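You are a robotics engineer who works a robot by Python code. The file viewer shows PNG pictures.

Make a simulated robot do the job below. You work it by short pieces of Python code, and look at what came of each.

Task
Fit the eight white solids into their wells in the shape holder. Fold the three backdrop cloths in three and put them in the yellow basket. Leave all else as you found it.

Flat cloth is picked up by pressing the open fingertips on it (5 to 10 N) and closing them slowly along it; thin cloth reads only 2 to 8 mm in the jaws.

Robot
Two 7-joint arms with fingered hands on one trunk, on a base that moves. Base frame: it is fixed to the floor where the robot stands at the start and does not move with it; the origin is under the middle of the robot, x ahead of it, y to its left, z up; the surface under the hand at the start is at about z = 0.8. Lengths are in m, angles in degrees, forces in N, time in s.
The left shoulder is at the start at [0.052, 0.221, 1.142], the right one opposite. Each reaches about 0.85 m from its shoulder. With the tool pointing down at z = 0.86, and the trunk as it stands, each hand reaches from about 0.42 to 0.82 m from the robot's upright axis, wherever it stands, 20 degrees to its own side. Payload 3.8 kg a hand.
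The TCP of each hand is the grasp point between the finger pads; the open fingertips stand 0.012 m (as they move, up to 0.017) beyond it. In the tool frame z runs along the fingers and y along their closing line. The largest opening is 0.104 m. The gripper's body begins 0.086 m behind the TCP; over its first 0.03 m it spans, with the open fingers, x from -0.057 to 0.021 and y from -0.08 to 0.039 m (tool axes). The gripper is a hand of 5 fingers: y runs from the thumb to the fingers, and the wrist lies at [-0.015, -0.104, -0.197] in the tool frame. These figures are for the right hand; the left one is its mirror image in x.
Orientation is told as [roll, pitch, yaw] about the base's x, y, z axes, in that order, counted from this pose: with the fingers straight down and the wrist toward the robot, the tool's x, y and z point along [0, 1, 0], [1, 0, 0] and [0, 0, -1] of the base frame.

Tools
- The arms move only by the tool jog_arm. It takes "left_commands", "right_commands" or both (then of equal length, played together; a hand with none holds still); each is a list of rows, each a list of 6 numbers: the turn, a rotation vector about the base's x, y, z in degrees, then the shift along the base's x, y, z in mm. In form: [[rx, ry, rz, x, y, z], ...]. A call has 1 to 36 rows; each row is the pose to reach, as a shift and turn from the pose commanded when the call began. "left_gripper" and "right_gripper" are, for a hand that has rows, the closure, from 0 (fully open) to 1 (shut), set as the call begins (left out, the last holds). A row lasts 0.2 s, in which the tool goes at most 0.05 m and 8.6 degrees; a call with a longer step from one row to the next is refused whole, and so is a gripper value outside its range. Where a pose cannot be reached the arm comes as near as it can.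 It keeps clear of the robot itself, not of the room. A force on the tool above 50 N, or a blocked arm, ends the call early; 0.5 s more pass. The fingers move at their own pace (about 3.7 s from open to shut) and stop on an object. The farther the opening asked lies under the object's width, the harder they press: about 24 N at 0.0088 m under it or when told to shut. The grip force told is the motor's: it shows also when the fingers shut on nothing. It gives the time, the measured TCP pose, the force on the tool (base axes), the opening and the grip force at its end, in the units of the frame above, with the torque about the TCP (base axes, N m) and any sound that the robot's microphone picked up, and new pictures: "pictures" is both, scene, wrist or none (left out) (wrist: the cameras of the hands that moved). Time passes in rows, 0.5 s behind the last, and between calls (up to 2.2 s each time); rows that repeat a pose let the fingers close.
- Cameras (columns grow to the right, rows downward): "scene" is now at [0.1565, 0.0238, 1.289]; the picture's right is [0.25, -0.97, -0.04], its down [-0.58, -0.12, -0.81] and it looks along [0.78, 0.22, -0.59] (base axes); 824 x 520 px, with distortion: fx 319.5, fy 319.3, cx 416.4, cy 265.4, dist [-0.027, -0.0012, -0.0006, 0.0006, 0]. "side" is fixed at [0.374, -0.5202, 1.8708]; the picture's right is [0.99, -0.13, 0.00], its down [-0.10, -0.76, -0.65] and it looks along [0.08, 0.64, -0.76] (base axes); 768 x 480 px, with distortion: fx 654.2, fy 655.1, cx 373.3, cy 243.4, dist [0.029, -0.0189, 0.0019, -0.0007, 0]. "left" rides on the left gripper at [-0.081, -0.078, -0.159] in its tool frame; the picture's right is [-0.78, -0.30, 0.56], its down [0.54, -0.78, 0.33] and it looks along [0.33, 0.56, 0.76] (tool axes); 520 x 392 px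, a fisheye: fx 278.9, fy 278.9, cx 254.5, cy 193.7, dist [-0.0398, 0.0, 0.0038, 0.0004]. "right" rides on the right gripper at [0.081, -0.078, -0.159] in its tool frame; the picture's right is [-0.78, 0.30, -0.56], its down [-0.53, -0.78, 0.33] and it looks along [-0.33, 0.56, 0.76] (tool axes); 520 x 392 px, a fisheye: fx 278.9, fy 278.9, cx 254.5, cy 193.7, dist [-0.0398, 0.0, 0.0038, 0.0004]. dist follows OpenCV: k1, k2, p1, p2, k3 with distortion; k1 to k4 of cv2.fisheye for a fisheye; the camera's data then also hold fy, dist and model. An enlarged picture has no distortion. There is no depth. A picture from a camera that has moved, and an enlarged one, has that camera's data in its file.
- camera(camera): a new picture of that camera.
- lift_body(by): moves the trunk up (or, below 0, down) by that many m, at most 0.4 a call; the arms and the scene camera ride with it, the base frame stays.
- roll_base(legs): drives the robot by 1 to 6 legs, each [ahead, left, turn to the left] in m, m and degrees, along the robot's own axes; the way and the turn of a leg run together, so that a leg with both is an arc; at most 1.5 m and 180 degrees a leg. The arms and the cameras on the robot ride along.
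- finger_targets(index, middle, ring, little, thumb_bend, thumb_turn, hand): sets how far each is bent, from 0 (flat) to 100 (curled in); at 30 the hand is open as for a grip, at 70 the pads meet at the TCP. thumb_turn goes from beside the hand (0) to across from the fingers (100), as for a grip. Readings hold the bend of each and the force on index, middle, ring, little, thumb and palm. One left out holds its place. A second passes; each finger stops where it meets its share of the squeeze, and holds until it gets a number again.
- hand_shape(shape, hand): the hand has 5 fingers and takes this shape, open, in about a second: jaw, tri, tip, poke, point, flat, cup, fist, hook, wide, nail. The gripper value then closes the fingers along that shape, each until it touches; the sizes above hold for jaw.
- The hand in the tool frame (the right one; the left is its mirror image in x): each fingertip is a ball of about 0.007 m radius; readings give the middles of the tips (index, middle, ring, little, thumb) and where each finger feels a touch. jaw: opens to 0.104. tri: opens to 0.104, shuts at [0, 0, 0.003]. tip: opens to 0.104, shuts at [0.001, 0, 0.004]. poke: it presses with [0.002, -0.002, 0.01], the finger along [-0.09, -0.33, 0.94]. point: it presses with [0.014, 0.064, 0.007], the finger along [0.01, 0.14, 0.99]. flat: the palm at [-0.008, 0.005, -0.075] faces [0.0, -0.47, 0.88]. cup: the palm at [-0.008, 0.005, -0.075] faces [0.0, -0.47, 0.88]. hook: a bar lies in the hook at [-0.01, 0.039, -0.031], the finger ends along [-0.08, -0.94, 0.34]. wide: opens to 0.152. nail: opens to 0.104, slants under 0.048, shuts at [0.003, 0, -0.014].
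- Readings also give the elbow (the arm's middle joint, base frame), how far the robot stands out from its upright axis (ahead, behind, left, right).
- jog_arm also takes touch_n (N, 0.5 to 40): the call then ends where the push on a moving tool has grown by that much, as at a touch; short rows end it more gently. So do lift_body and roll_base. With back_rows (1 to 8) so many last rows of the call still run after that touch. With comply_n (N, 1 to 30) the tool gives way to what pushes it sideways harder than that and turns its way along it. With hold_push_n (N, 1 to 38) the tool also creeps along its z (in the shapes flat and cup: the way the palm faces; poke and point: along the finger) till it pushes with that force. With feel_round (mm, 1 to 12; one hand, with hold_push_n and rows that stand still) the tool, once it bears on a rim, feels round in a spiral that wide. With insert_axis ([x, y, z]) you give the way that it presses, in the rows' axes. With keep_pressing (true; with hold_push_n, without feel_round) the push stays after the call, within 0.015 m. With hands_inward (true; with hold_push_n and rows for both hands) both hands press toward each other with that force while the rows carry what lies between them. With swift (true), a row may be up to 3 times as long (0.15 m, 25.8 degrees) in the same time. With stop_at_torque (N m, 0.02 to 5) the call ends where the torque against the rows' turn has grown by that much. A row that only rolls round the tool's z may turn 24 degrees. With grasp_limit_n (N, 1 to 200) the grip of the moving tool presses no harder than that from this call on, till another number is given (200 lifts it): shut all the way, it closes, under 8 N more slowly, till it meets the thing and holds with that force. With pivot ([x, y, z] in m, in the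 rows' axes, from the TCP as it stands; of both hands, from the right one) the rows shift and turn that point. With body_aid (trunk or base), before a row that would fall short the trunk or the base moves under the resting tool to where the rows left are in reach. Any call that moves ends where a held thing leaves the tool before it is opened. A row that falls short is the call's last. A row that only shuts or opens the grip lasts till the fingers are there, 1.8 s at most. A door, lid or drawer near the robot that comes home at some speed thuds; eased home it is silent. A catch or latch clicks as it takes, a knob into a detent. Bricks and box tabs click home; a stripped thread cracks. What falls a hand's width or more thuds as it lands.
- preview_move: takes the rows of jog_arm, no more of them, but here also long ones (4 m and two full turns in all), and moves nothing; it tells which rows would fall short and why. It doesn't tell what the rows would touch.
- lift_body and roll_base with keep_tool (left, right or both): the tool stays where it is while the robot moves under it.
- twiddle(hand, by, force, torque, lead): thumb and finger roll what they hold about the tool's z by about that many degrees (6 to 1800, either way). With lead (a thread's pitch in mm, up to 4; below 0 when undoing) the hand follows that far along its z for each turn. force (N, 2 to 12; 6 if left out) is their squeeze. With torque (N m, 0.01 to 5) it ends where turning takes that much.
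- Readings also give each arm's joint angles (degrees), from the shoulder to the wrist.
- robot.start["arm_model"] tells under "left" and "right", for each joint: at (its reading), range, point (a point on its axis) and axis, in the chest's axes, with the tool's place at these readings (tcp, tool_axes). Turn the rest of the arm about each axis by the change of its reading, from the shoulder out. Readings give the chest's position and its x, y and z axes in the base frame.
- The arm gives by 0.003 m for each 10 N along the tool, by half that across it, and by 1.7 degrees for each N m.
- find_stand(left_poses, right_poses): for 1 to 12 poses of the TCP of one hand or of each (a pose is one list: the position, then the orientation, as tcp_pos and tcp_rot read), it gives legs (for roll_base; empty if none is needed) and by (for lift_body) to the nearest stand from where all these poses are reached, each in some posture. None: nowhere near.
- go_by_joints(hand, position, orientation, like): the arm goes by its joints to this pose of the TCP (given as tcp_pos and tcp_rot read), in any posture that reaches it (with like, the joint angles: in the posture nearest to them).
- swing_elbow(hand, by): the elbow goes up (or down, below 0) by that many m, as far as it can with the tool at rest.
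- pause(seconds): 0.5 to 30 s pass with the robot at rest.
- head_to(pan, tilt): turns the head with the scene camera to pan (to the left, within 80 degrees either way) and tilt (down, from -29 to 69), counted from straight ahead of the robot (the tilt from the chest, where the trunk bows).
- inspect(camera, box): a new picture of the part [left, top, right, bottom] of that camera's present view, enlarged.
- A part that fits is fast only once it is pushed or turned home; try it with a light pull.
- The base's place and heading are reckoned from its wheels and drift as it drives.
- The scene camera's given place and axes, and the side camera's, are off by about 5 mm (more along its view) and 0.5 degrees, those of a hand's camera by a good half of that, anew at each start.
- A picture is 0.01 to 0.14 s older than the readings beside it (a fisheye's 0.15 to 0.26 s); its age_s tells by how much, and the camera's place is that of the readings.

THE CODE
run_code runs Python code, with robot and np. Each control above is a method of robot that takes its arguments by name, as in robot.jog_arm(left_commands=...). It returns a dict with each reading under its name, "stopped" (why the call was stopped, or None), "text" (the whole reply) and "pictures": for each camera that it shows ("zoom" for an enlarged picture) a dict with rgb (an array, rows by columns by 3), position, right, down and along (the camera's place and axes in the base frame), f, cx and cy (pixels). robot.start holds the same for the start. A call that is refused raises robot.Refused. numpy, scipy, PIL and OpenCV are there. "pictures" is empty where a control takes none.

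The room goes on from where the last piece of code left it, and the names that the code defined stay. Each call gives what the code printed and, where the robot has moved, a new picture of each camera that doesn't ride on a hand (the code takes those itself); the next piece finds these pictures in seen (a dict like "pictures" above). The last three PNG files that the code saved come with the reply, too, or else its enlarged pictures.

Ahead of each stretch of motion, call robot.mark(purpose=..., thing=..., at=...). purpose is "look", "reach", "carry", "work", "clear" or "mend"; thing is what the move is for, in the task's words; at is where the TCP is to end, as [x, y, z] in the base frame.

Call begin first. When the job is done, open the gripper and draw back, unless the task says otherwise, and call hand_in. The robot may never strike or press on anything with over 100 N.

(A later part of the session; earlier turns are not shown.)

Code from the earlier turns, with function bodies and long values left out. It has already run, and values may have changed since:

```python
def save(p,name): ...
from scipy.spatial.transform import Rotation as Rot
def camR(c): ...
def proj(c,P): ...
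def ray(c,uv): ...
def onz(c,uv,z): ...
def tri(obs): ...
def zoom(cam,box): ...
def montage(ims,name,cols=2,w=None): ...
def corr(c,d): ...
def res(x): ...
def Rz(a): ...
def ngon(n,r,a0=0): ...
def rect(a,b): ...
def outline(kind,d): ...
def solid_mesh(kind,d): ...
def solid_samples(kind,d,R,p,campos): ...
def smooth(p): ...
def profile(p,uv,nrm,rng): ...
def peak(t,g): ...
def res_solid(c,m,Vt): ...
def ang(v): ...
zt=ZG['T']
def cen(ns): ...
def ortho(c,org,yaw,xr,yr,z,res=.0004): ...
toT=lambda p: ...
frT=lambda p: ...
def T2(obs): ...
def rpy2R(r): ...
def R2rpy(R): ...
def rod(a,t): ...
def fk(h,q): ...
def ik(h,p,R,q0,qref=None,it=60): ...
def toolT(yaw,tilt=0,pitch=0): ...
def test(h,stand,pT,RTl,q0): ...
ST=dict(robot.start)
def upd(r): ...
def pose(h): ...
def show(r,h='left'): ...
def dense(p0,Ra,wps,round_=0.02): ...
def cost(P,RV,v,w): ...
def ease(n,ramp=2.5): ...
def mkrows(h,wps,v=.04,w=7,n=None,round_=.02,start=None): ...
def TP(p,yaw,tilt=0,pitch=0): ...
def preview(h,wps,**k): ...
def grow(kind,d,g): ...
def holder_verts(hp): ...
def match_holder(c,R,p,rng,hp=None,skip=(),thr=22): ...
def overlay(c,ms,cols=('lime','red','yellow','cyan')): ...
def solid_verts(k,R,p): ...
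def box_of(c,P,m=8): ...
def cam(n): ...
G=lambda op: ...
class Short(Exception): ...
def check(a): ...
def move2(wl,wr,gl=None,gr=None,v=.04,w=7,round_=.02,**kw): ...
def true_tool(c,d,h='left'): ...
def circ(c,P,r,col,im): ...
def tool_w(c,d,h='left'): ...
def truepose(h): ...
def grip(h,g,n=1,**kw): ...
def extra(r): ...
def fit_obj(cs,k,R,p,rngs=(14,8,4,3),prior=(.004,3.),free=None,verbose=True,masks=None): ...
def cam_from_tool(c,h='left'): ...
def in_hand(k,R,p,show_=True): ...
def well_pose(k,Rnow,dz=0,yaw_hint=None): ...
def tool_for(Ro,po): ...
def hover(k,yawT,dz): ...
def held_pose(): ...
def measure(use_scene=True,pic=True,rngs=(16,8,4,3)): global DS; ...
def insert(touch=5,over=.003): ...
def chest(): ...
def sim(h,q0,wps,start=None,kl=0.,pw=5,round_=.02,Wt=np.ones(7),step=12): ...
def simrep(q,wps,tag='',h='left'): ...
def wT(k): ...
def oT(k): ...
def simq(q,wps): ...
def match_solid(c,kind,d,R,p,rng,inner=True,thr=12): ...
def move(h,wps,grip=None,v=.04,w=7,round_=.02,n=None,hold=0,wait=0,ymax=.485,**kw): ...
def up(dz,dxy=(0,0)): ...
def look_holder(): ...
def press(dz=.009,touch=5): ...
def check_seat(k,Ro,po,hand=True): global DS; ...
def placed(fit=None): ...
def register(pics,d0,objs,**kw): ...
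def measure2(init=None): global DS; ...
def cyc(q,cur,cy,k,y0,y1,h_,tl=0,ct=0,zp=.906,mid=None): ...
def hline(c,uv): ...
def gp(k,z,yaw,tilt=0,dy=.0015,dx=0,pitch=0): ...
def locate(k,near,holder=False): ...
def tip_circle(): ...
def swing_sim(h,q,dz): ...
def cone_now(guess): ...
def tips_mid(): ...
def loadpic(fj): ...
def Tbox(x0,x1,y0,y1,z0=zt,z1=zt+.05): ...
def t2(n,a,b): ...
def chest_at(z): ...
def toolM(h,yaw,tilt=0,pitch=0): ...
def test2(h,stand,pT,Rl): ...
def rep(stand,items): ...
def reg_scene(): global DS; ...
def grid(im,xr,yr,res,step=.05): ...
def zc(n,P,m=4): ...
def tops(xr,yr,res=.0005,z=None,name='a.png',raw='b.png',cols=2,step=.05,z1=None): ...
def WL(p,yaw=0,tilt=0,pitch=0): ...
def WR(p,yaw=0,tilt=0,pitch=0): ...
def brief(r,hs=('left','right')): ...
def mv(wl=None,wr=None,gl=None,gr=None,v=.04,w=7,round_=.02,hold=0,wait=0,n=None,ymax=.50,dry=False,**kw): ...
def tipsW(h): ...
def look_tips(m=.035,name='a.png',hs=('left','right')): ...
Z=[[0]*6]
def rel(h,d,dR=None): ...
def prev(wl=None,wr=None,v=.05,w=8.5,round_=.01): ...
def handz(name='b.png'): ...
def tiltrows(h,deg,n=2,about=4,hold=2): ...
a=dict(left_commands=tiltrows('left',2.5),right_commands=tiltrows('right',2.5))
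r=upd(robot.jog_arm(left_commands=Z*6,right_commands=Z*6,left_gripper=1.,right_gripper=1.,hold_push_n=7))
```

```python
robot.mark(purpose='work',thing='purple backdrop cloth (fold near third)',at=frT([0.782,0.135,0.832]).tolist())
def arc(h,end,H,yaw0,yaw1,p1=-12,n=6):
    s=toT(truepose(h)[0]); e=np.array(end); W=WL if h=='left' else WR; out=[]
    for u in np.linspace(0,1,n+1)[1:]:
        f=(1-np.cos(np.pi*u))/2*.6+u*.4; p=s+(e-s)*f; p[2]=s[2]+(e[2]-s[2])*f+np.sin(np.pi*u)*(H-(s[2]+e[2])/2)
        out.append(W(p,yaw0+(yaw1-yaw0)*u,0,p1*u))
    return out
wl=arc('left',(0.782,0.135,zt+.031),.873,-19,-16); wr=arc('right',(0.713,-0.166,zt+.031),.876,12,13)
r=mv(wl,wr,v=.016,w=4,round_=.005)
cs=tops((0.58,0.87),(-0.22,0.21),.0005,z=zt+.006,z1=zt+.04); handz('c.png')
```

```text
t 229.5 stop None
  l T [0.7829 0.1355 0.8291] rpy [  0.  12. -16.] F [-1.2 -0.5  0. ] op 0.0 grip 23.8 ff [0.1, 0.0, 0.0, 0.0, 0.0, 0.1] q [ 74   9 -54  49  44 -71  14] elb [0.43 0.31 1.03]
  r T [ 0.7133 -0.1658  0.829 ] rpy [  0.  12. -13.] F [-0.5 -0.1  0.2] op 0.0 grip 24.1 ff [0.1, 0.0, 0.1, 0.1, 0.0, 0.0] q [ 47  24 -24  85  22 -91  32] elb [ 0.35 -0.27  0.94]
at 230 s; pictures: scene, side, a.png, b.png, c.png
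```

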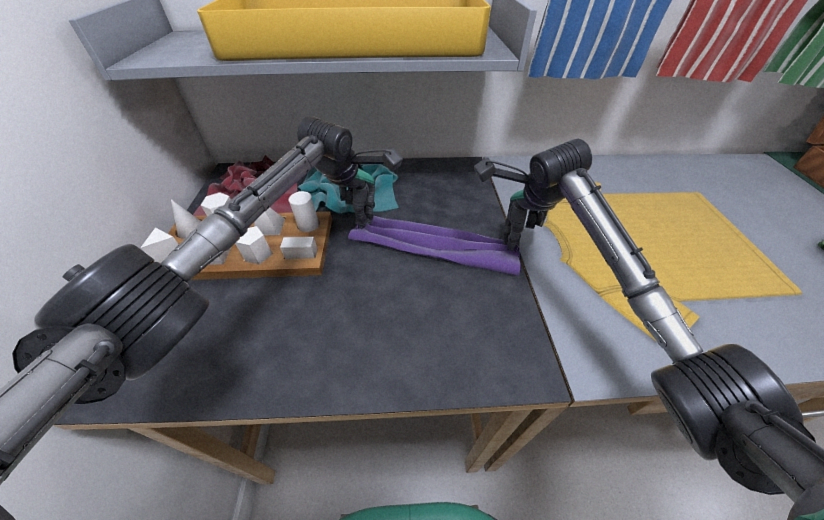

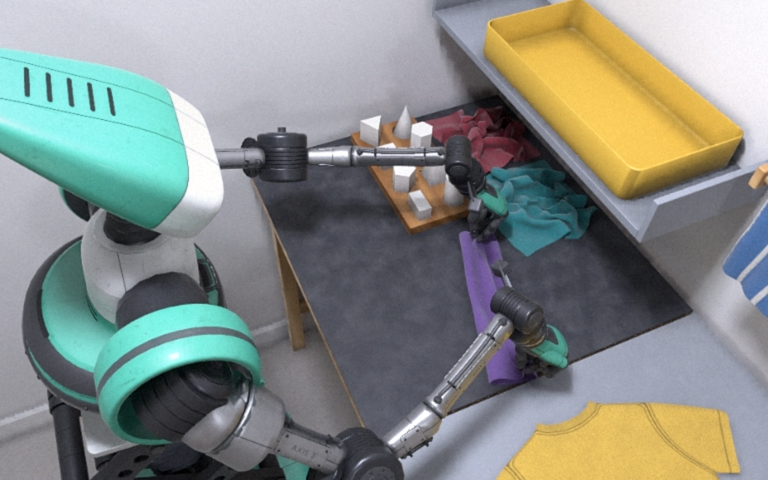

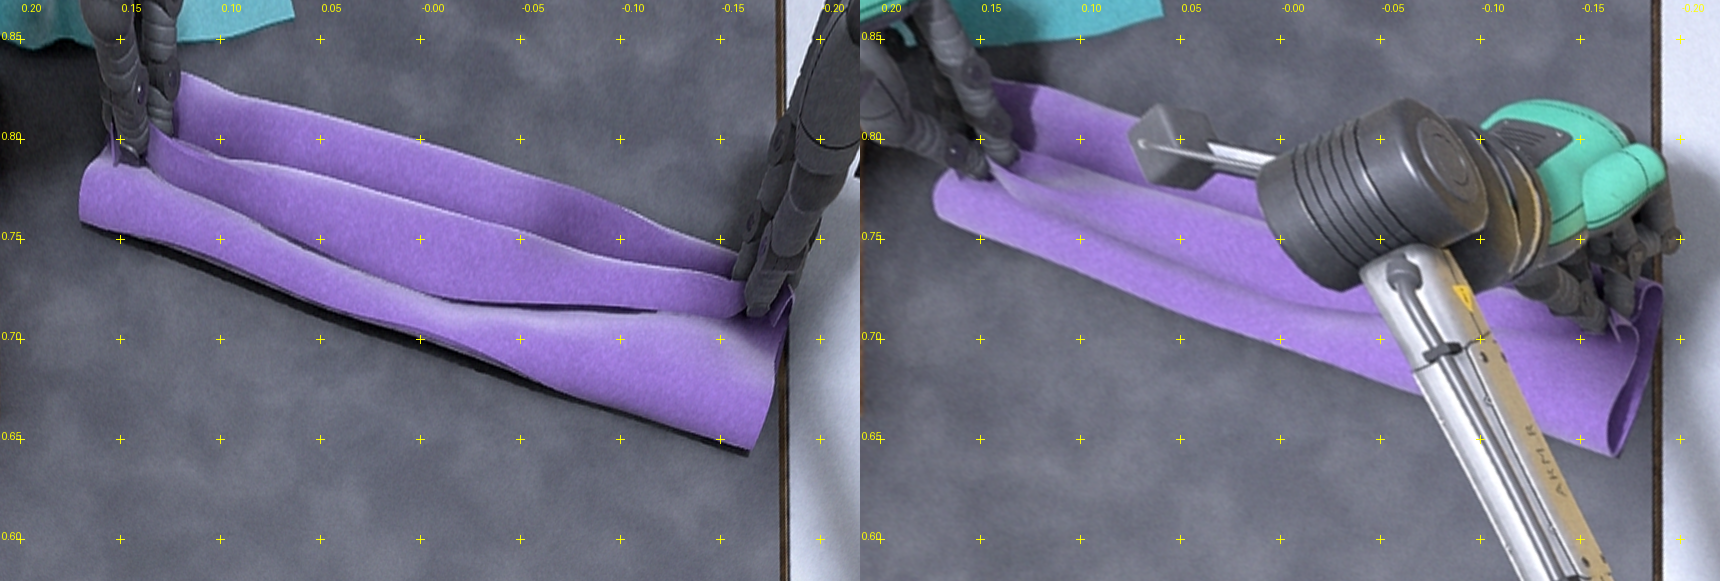

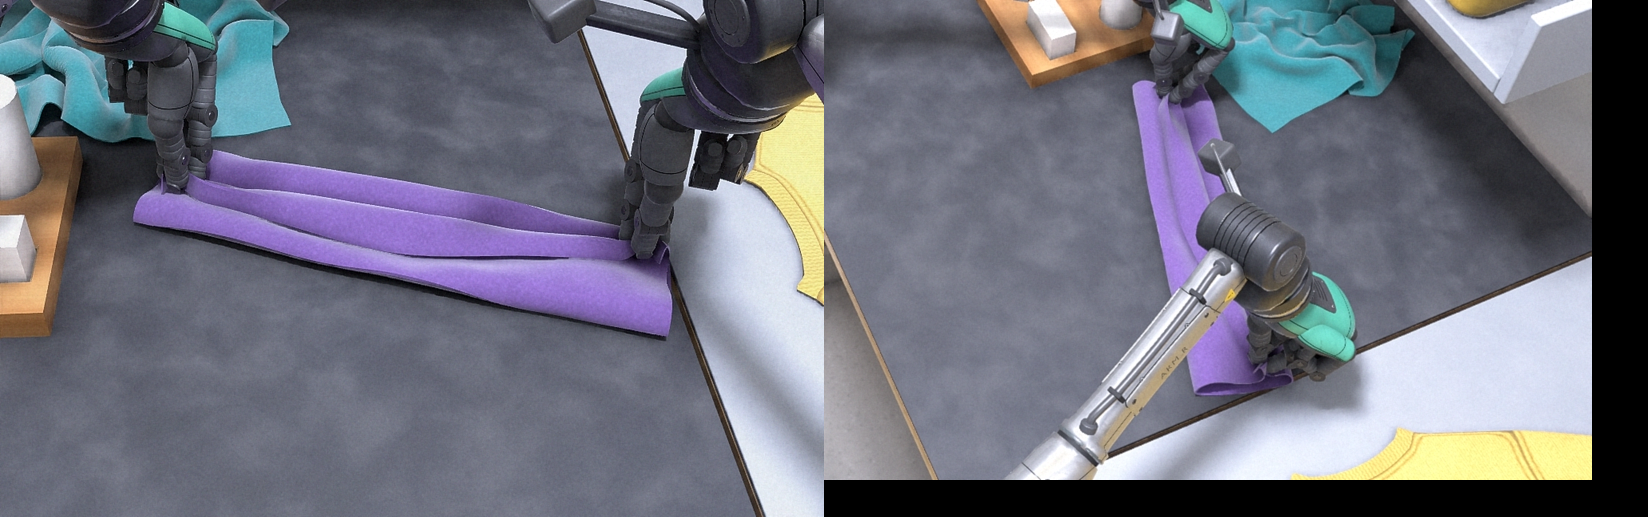

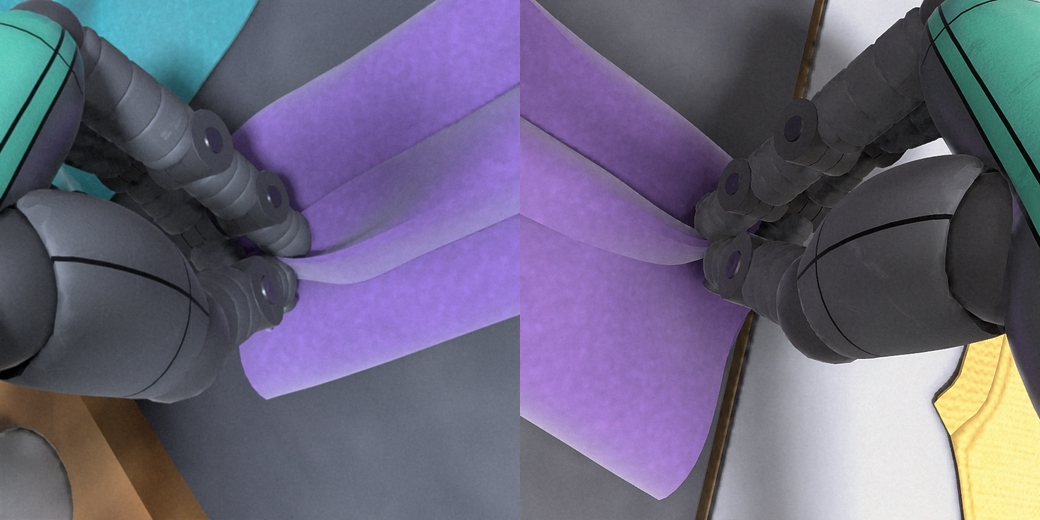

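```python
ims=[]
for n in ('scene','side'):
    for P in (Tbox(.72,.85,.06,.19,zt,zt+.02),Tbox(.66,.80,-.08,.08,zt,zt+.02)): ims.append(zc(n,P)['rgb'])
montage(ims,'a.png')
montage([zoom('left',[220,60,500,320])['rgb'],zoom('right',[20,60,300,340])['rgb']],'b.png')
```

```text
at 230 s; pictures: a.png, b.png
```

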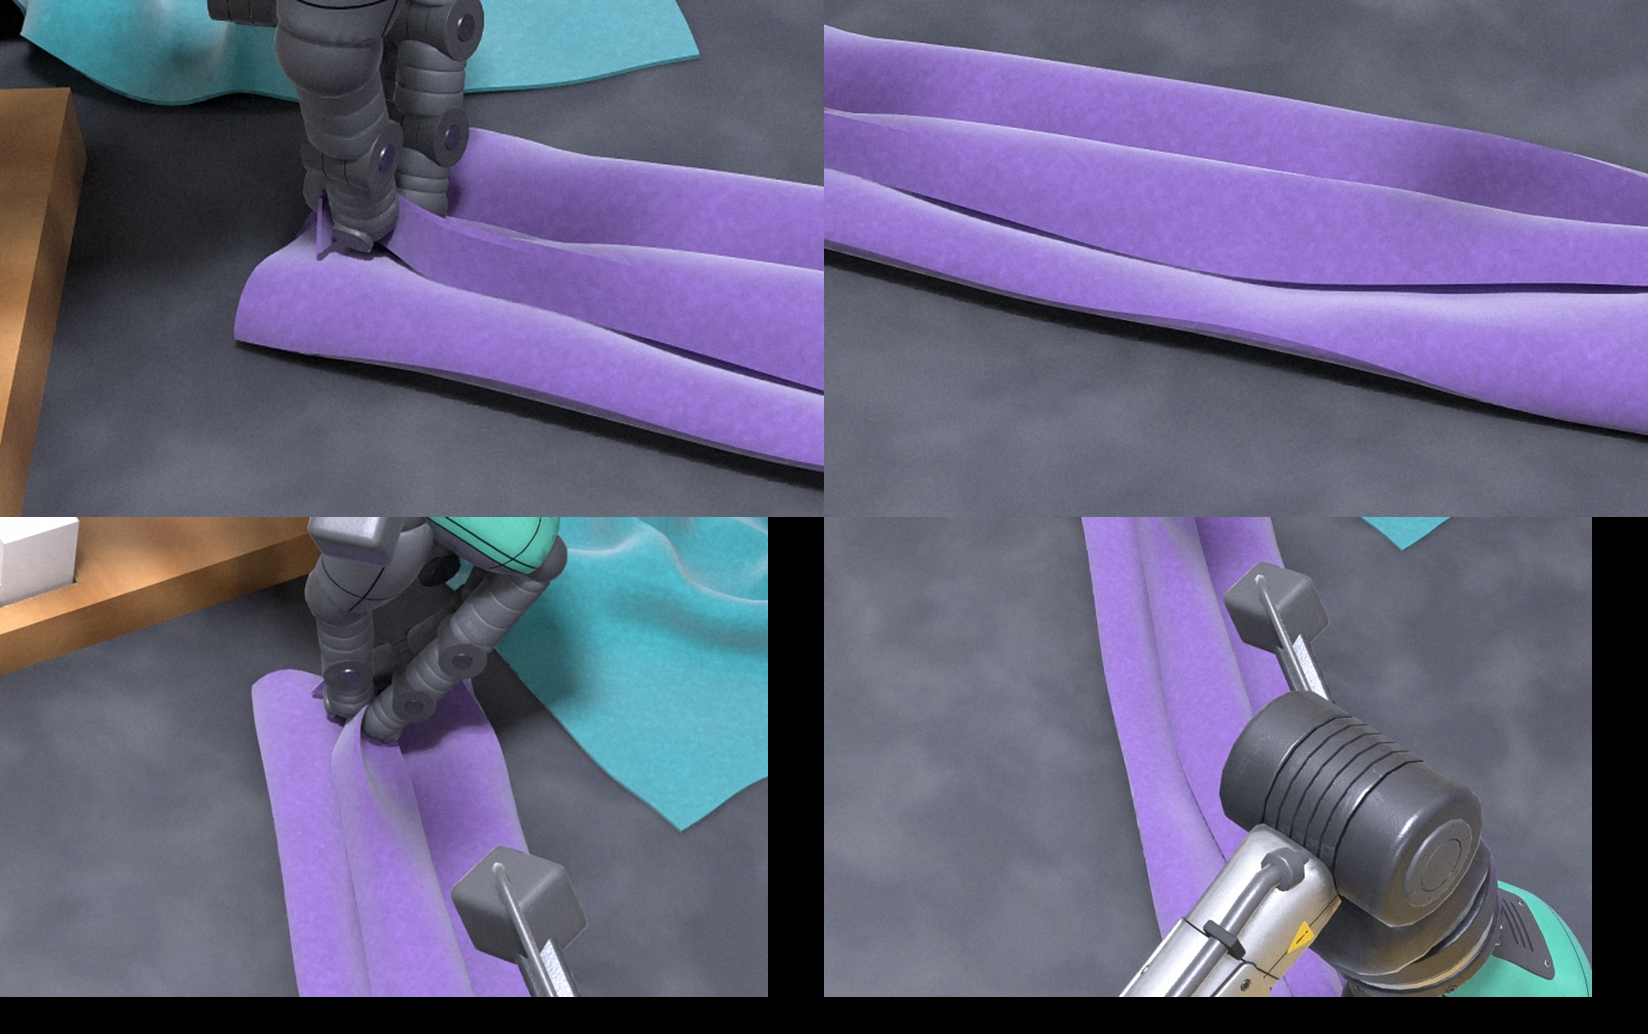

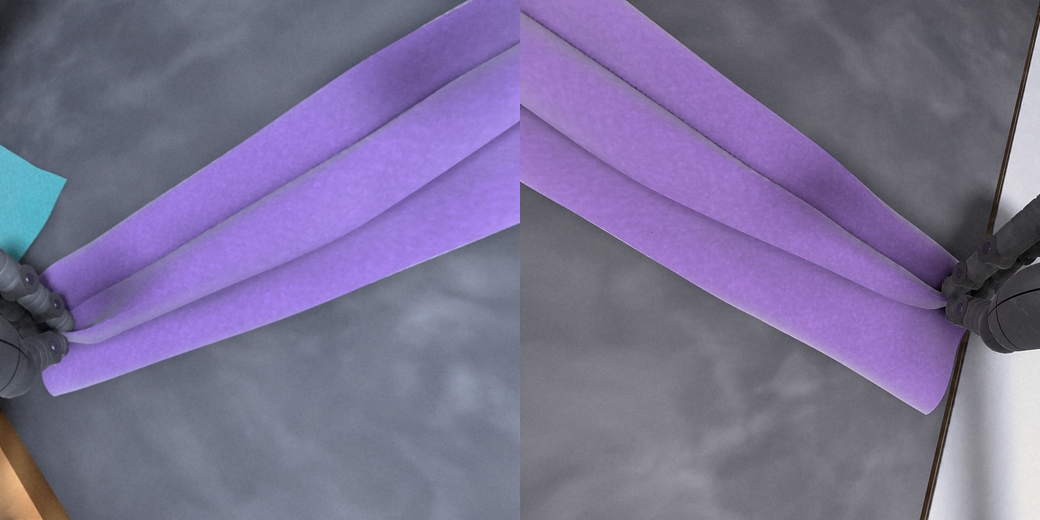

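```python
wl=[WL((0.783,0.137,0.868),-17,0,-8),WL((0.808,0.130,0.862),-18,0,-6),WL((0.826,0.126,0.838),-18,0,-5)]
wr=[WR((0.700,-0.164,0.860),15,0,-10),WR((0.715,-0.167,0.853),17,0,-10),WR((0.727,-0.171,0.836),18,0,-10)]
r=mv(wl,wr,v=.012,w=4,round_=.005)
cs=tops((0.60,0.89),(-0.22,0.21),.0005,z=zt+.006,z1=zt+.04); montage([zoom('left',[220,60,500,320])['rgb'],zoom('right',[20,60,300,340])['rgb']],'c.png')
```

```text
t 232.1 stop None
  l T [0.8252 0.1258 0.8376] rpy [  0.   5. -18.] F [-0.9 -0.6  0.1] op 0.0 grip 23.8 ff [0.0, 0.0, 0.0, 0.0, 0.1, 0.1] q [ 78   3 -51  35  44 -60   6] elb [0.44 0.28 1.05]
  r T [ 0.7268 -0.1715  0.8357] rpy [ -0.  10. -18.] F [-0.3  0.6  0.5] op 0.0 grip 24.2 ff [0.0, 0.0, 0.0, 0.0, 0.1, 0.0] q [ 49  23 -24  83  19 -91  36] elb [ 0.36 -0.26  0.95]
at 232 s; pictures: scene, side, a.png, b.png, c.png
```

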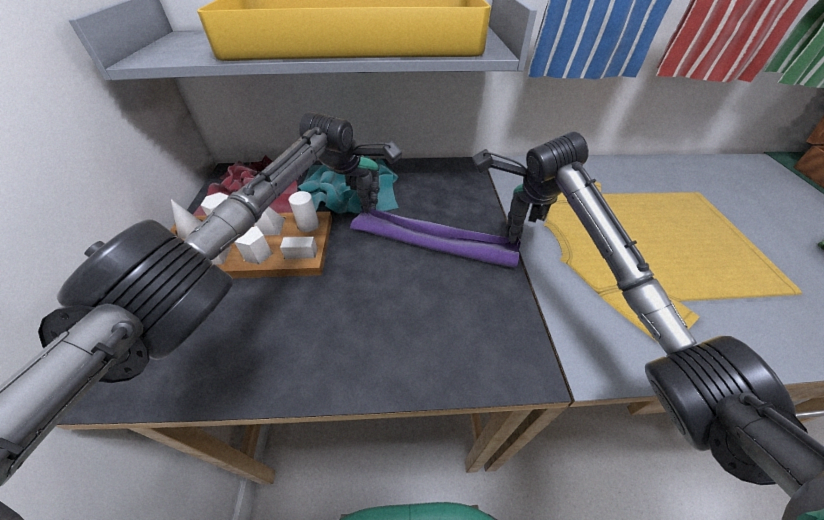

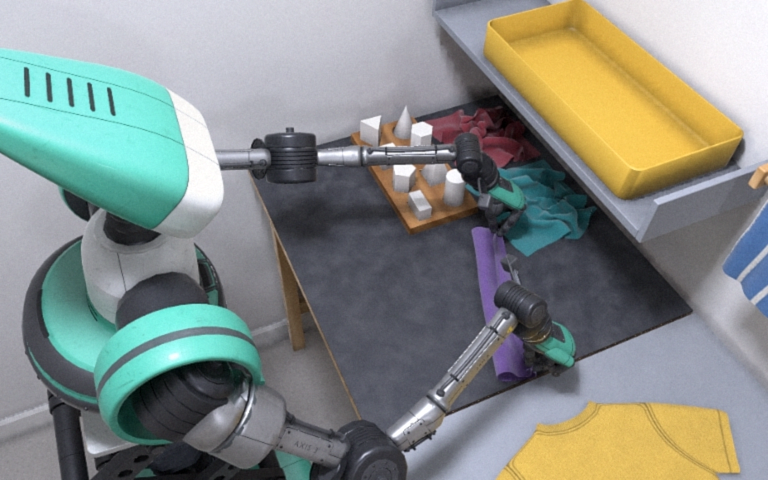

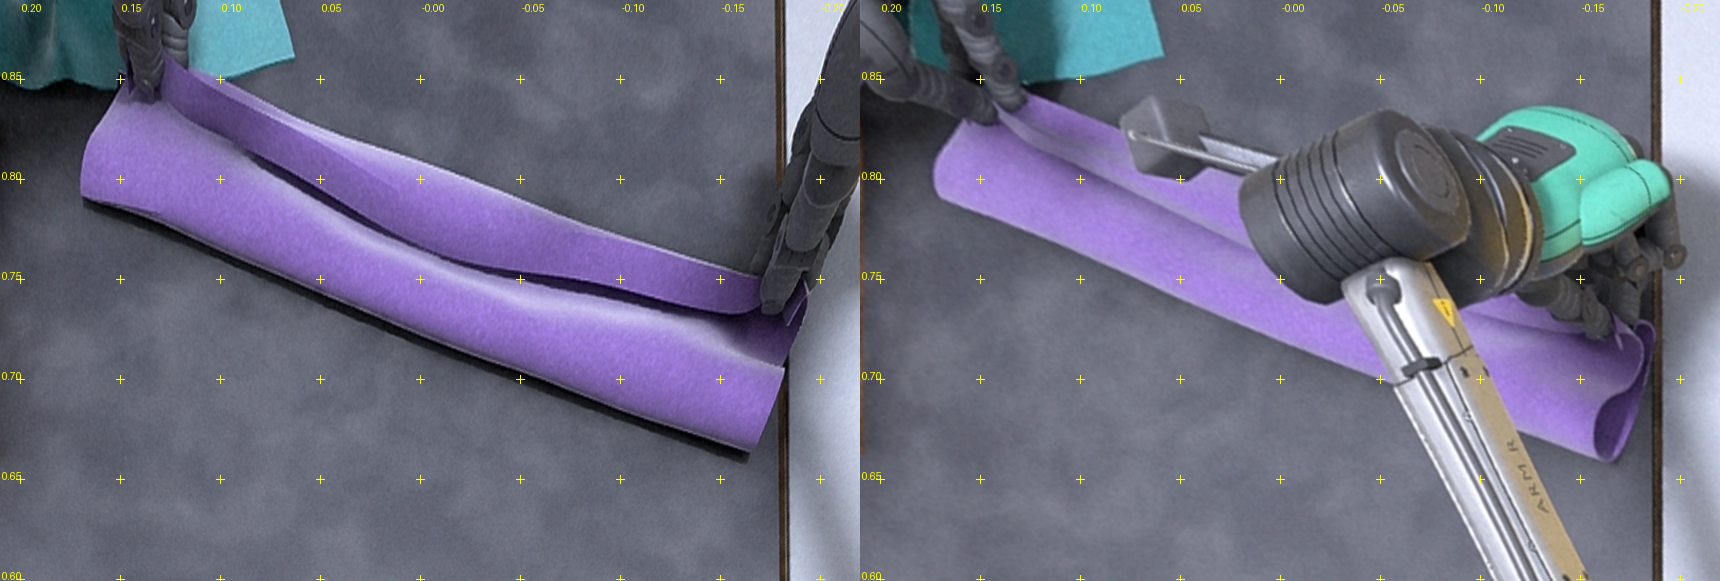

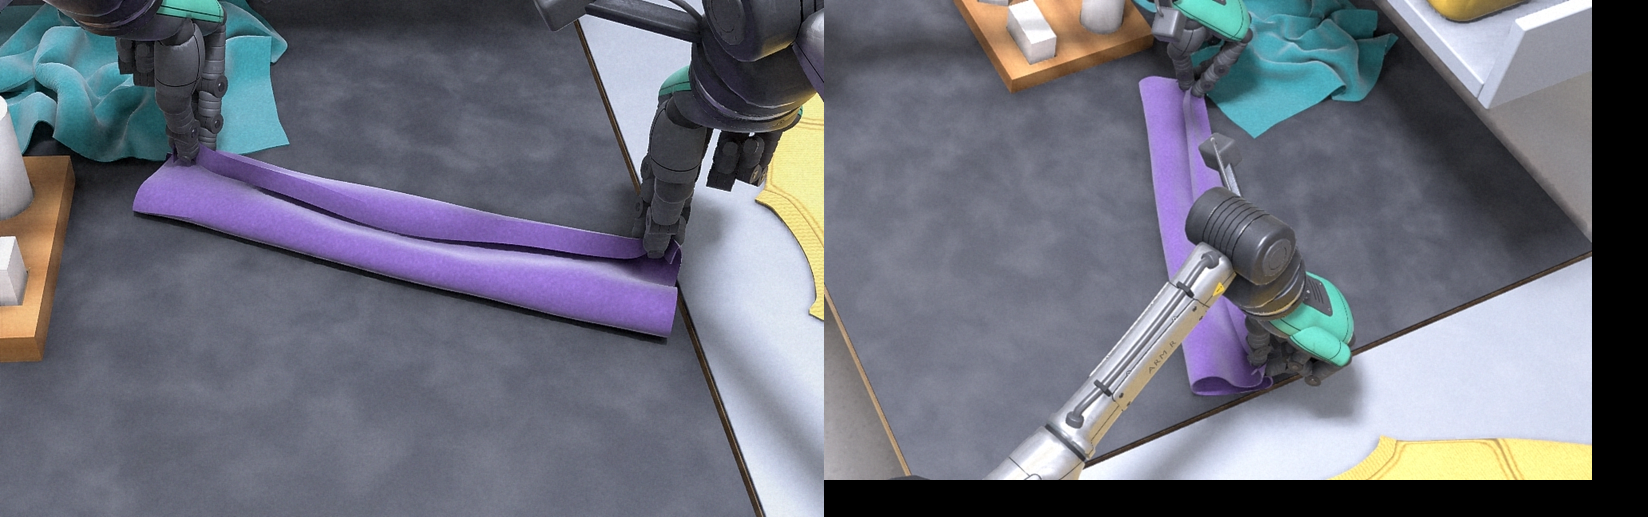

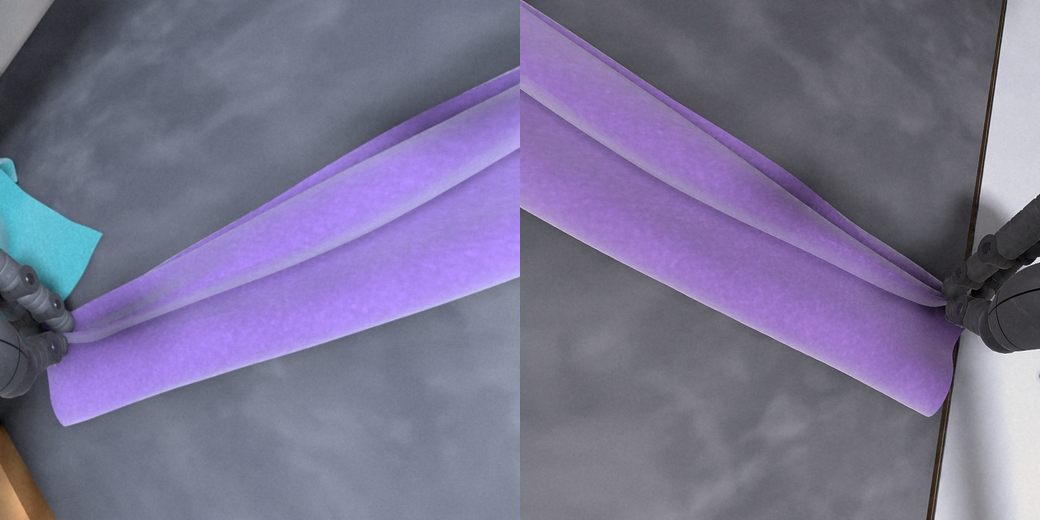

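```python
ims=[]; C={}
for n in ('scene','side'):
    for k,P in (('L',Tbox(.77,.86,.10,.19,zt,zt+.03)),('R',Tbox(.645,.745,-.20,-.14,zt,zt+.03))): C[n,k]=zc(n,P); ims.append(C[n,k]['rgb'])
montage(ims,'a.png')
```

```text
at 232 s; pictures: a.png
```

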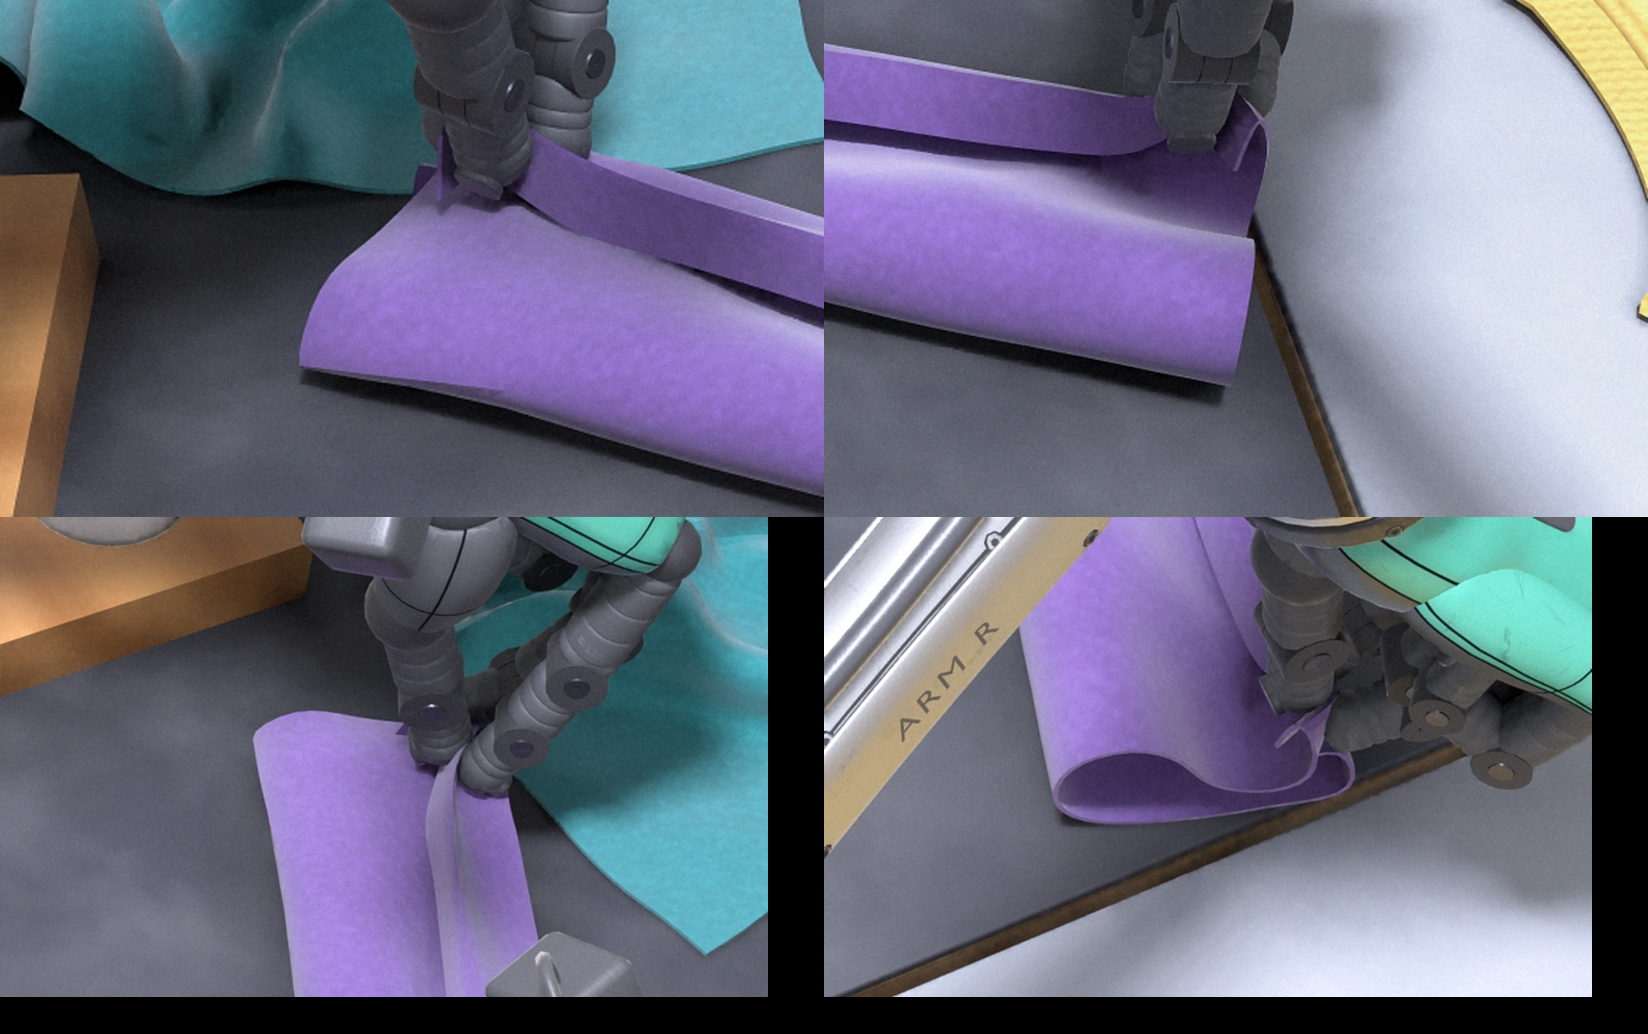

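```python
c=C['side','R']; o=np.array([824,517])
pts=np.array([(1325,752),(1345,755),(1355,772),(1345,790),(1300,803),(1200,818),(1120,823),(1075,818),(1055,802),(1062,778),(1090,760),(1130,753),(1170,758),(1200,780),(1240,790),(1285,787),(1312,765),(1312,740),(1325,712),(1300,722),(1277,745)])-o
a_=onz(c,pts[5],zt+.002)[0]; b_=onz(c,pts[6],zt+.002)[0]; d_=onz(c,pts[4],zt+.002)[0]; print(toT(a_),toT(b_),toT(d_))
print('near fold tri',toT(tri([(C['scene','R'],(1232-824,385)),(c,(1055-824,802-517))])[0]),'top',toT(tri([(C['scene','R'],(1255-824,240)),(c,(1165-824,757-517))])[0]),'corner',toT(tri([(C['scene','R'],(1237-824,170)),(c,(1277-824,745-517))])[0]))
u=d_-b_; u/=np.linalg.norm(u); n=np.cross(u,[0,0,1]); out=[]
for p in pts:
    dd=ray(c,p)[0]; t=((b_-c['position'])@n)/(dd@n); q=c['position']+t*dd; out.append([(q-b_)@u,q[2]-zt])
out=np.array(out); print(np.c_[out*1000,np.r_[0,np.cumsum(np.linalg.norm(np.diff(out,axis=0),axis=1))]*1000].round(1))
```

```text
[ 0.6906 -0.1787  0.8035] [ 0.6725 -0.1723  0.8035] [ 0.7146 -0.1847  0.8035]
near fold tri [ 0.6583 -0.1645  0.8125] top [ 0.6813 -0.1714  0.8303] corner [ 0.7099 -0.1765  0.8232]
[[ 45.3  26.2   0. ]
 [ 50.7  23.6   5.9]
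 [ 54.9  14.6  15.9]
 [ 54.2   6.1  24.4]
 [ 44.    2.   35.4]
 [ 19.9   0.   59.6]
 [  0.    2.   79.6]
 [-11.7   7.1  92.4]
 [-18.   16.2 103.4]
 [-18.1  27.6 114.9]
 [-12.6  34.9 124. ]
 [ -3.2  36.2 133.4]
 [  7.1  31.6 144.7]
 [ 16.5  19.1 160.3]
 [ 27.5  11.9 173.4]
 [ 38.6  10.9 184.6]
 [ 43.3  20.4 195.2]
 [ 40.9  32.8 207.8]
 [ 41.5  45.6 220.7]
 [ 36.2  42.1 227. ]
 [ 32.6  32.2 237.6]]
at 232 s; pictures: none, as the robot has not moved
```

```python
robot.mark(purpose='mend',thing='purple backdrop cloth (second fold rolled too far)',at=frT([0.775,0.143,0.845]).tolist())
wl=[WL((0.805,0.133,0.850),-18,0,-5),WL((0.775,0.143,0.848),-18,0,-8)]
wr=[WR((0.708,-0.164,0.848),18,0,-10),WR((0.684,-0.155,0.846),18,0,-10)]
r=mv(wl,wr,v=.012,w=4,round_=.005)
cs=tops((0.60,0.89),(-0.22,0.21),.0005,z=zt+.006,z1=zt+.04); montage([zoom('left',[220,60,500,320])['rgb'],zoom('right',[20,60,300,340])['rgb']],'c.png')
```

```text
t 234.3 stop None
  l T [0.7749 0.1432 0.8479] rpy [  0.   8. -18.] F [-0.6 -0.3 -0.1] op 0.0 grip 24.0 ff [0.1, 0.0, 0.0, 0.0, 0.0, 0.1] q [ 71  15 -53  61  45 -71  16] elb [0.42 0.34 1.02]
  r T [ 0.6844 -0.1549  0.8462] rpy [  0.  10. -18.] F [0.  0.4 0.2] op 0.0 grip 24.8 ff [0.0, 0.0, 0.0, 0.0, 0.0, 0.0] q [ 43  25 -23  96  19 -97  40] elb [ 0.34 -0.27  0.93]
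at 234 s; pictures: scene, side, a.png, b.png, c.png
```

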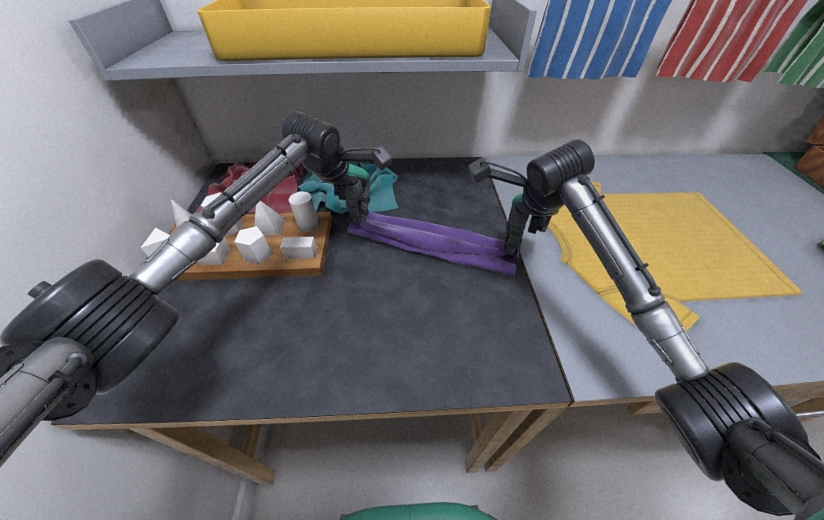

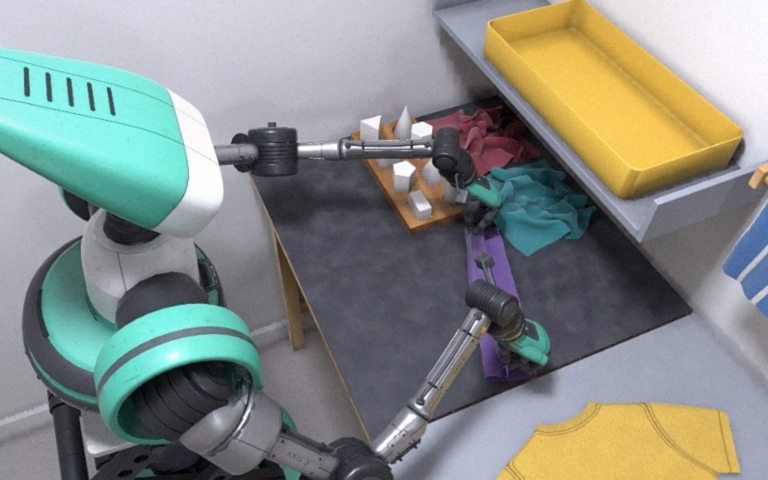

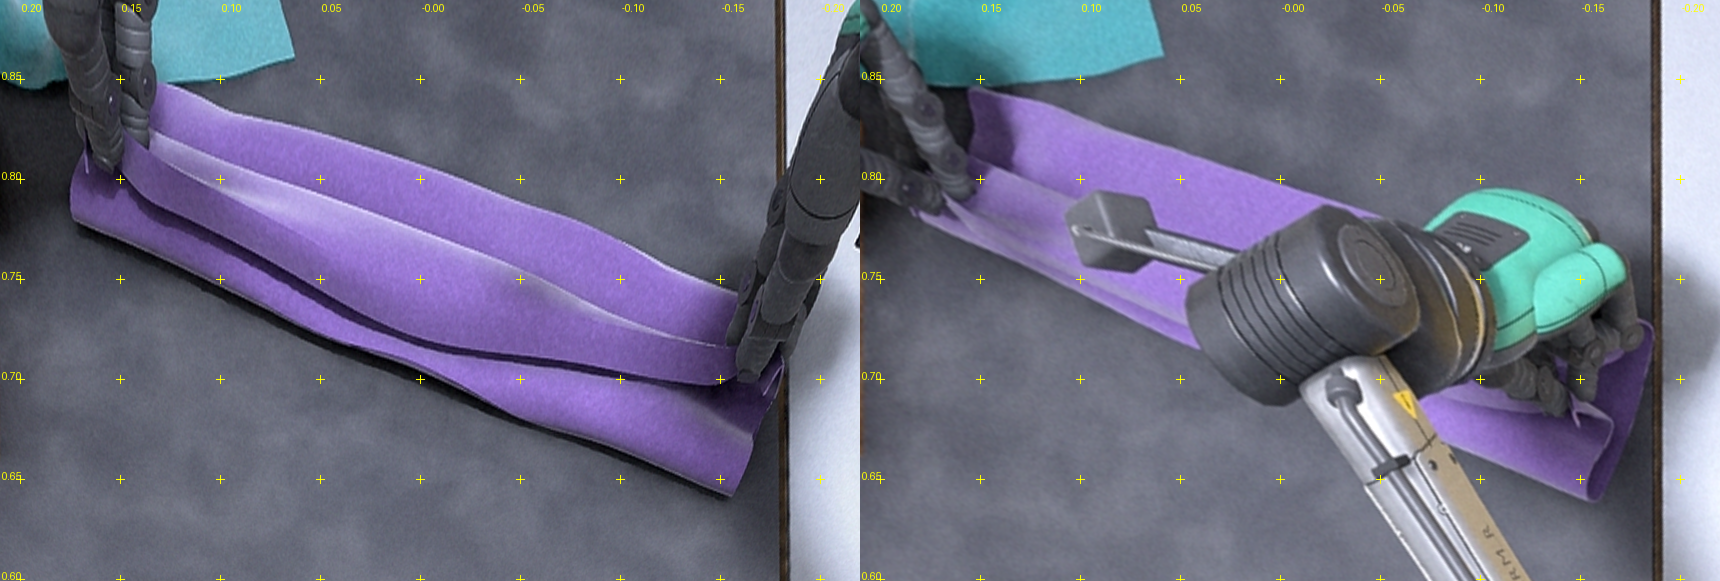

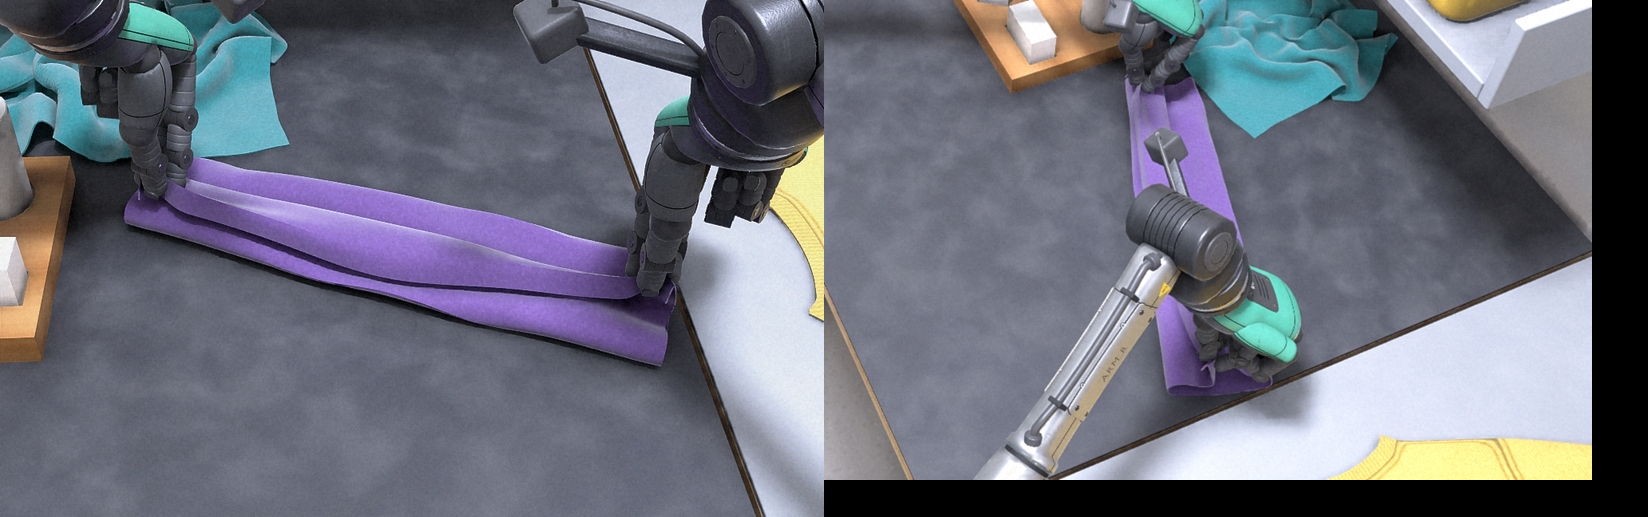

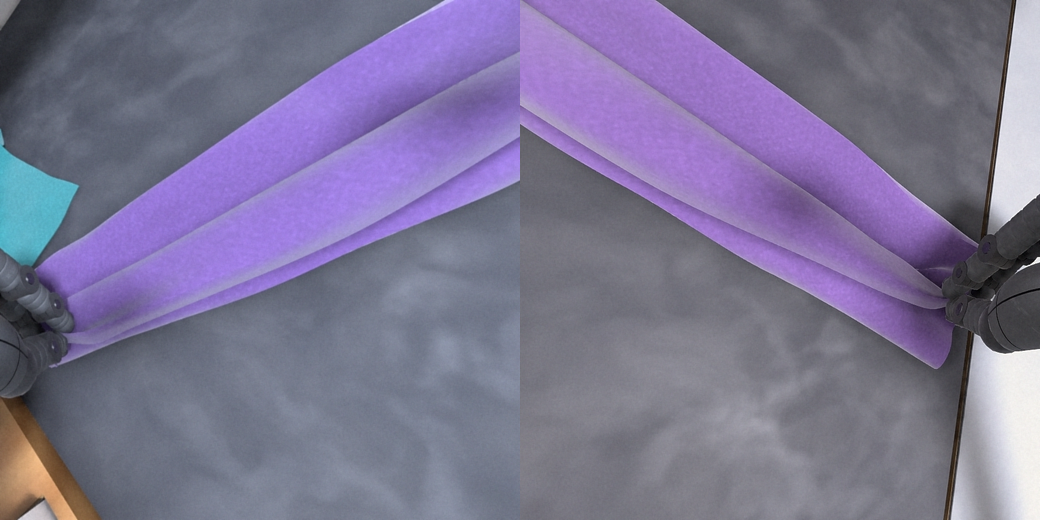

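```python
robot.mark(purpose='work',thing='purple backdrop cloth (lay the near third down)',at=frT([0.80,0.135,0.834]).tolist())
r=mv([WL((0.800,0.135,0.834),-18,0,-12)],[WR((0.705,-0.162,0.834),18,0,-14)],v=.01,w=3)
robot.mark(purpose='clear',thing='purple backdrop cloth',at=frT([0.80,0.135,0.885]).tolist())
r=mv([rel('left',[0.006,-.002,.05])],[rel('right',[0.006,-.002,.05])],gl=G(.045),gr=G(.045),wait=5,v=.02)
cs=tops((0.60,0.89),(-0.22,0.21),.0005,z=zt+.006,z1=zt+.04); montage([zoom('left',[220,60,500,320])['rgb'],zoom('right',[20,60,300,340])['rgb']],'c.png')
```

```text
t 236.0 stop None
  l T [0.8008 0.1355 0.8339] rpy [ -0.  11. -18.] F [-1.1 -0.2 -0.2] op 0.0 grip 24.3 ff [0.1, 0.0, 0.0, 0.1, 0.0, 0.0] q [ 77   5 -53  38  47 -67   8] elb [0.44 0.29 1.05]
  r T [ 0.7052 -0.1619  0.8342] rpy [ -0.  14. -18.] F [-0.2  0.4  0.2] op 0.0 grip 24.0 ff [0.0, 0.0, 0.0, 0.1, 0.0, 0.0] q [ 47  23 -24  86  20 -95  36] elb [ 0.35 -0.26  0.94]
t 239.4 stop None
  l T [0.8069 0.1328 0.884 ] rpy [ -0.  12. -18.] F [-0.8 -0.1 -0.2] op 0.046 grip 0.0 ff [0.1, 0.0, 0.1, 0.0, 0.0, 0.0] q [ 83   3 -51  36  47 -72   6] elb [0.45 0.28 1.08]
  r T [ 0.7109 -0.1641  0.8845] rpy [ -0.  14. -18.] F [-0.9 -0.3  0.3] op 0.0458 grip 0.0 ff [0.0, 0.0, 0.0, 0.0, 0.0, 0.1] q [  53   24  -24   86   23 -100   36] elb [ 0.37 -0.26  0.96]
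at 239 s; pictures: scene, side, a.png, b.png, c.png
```

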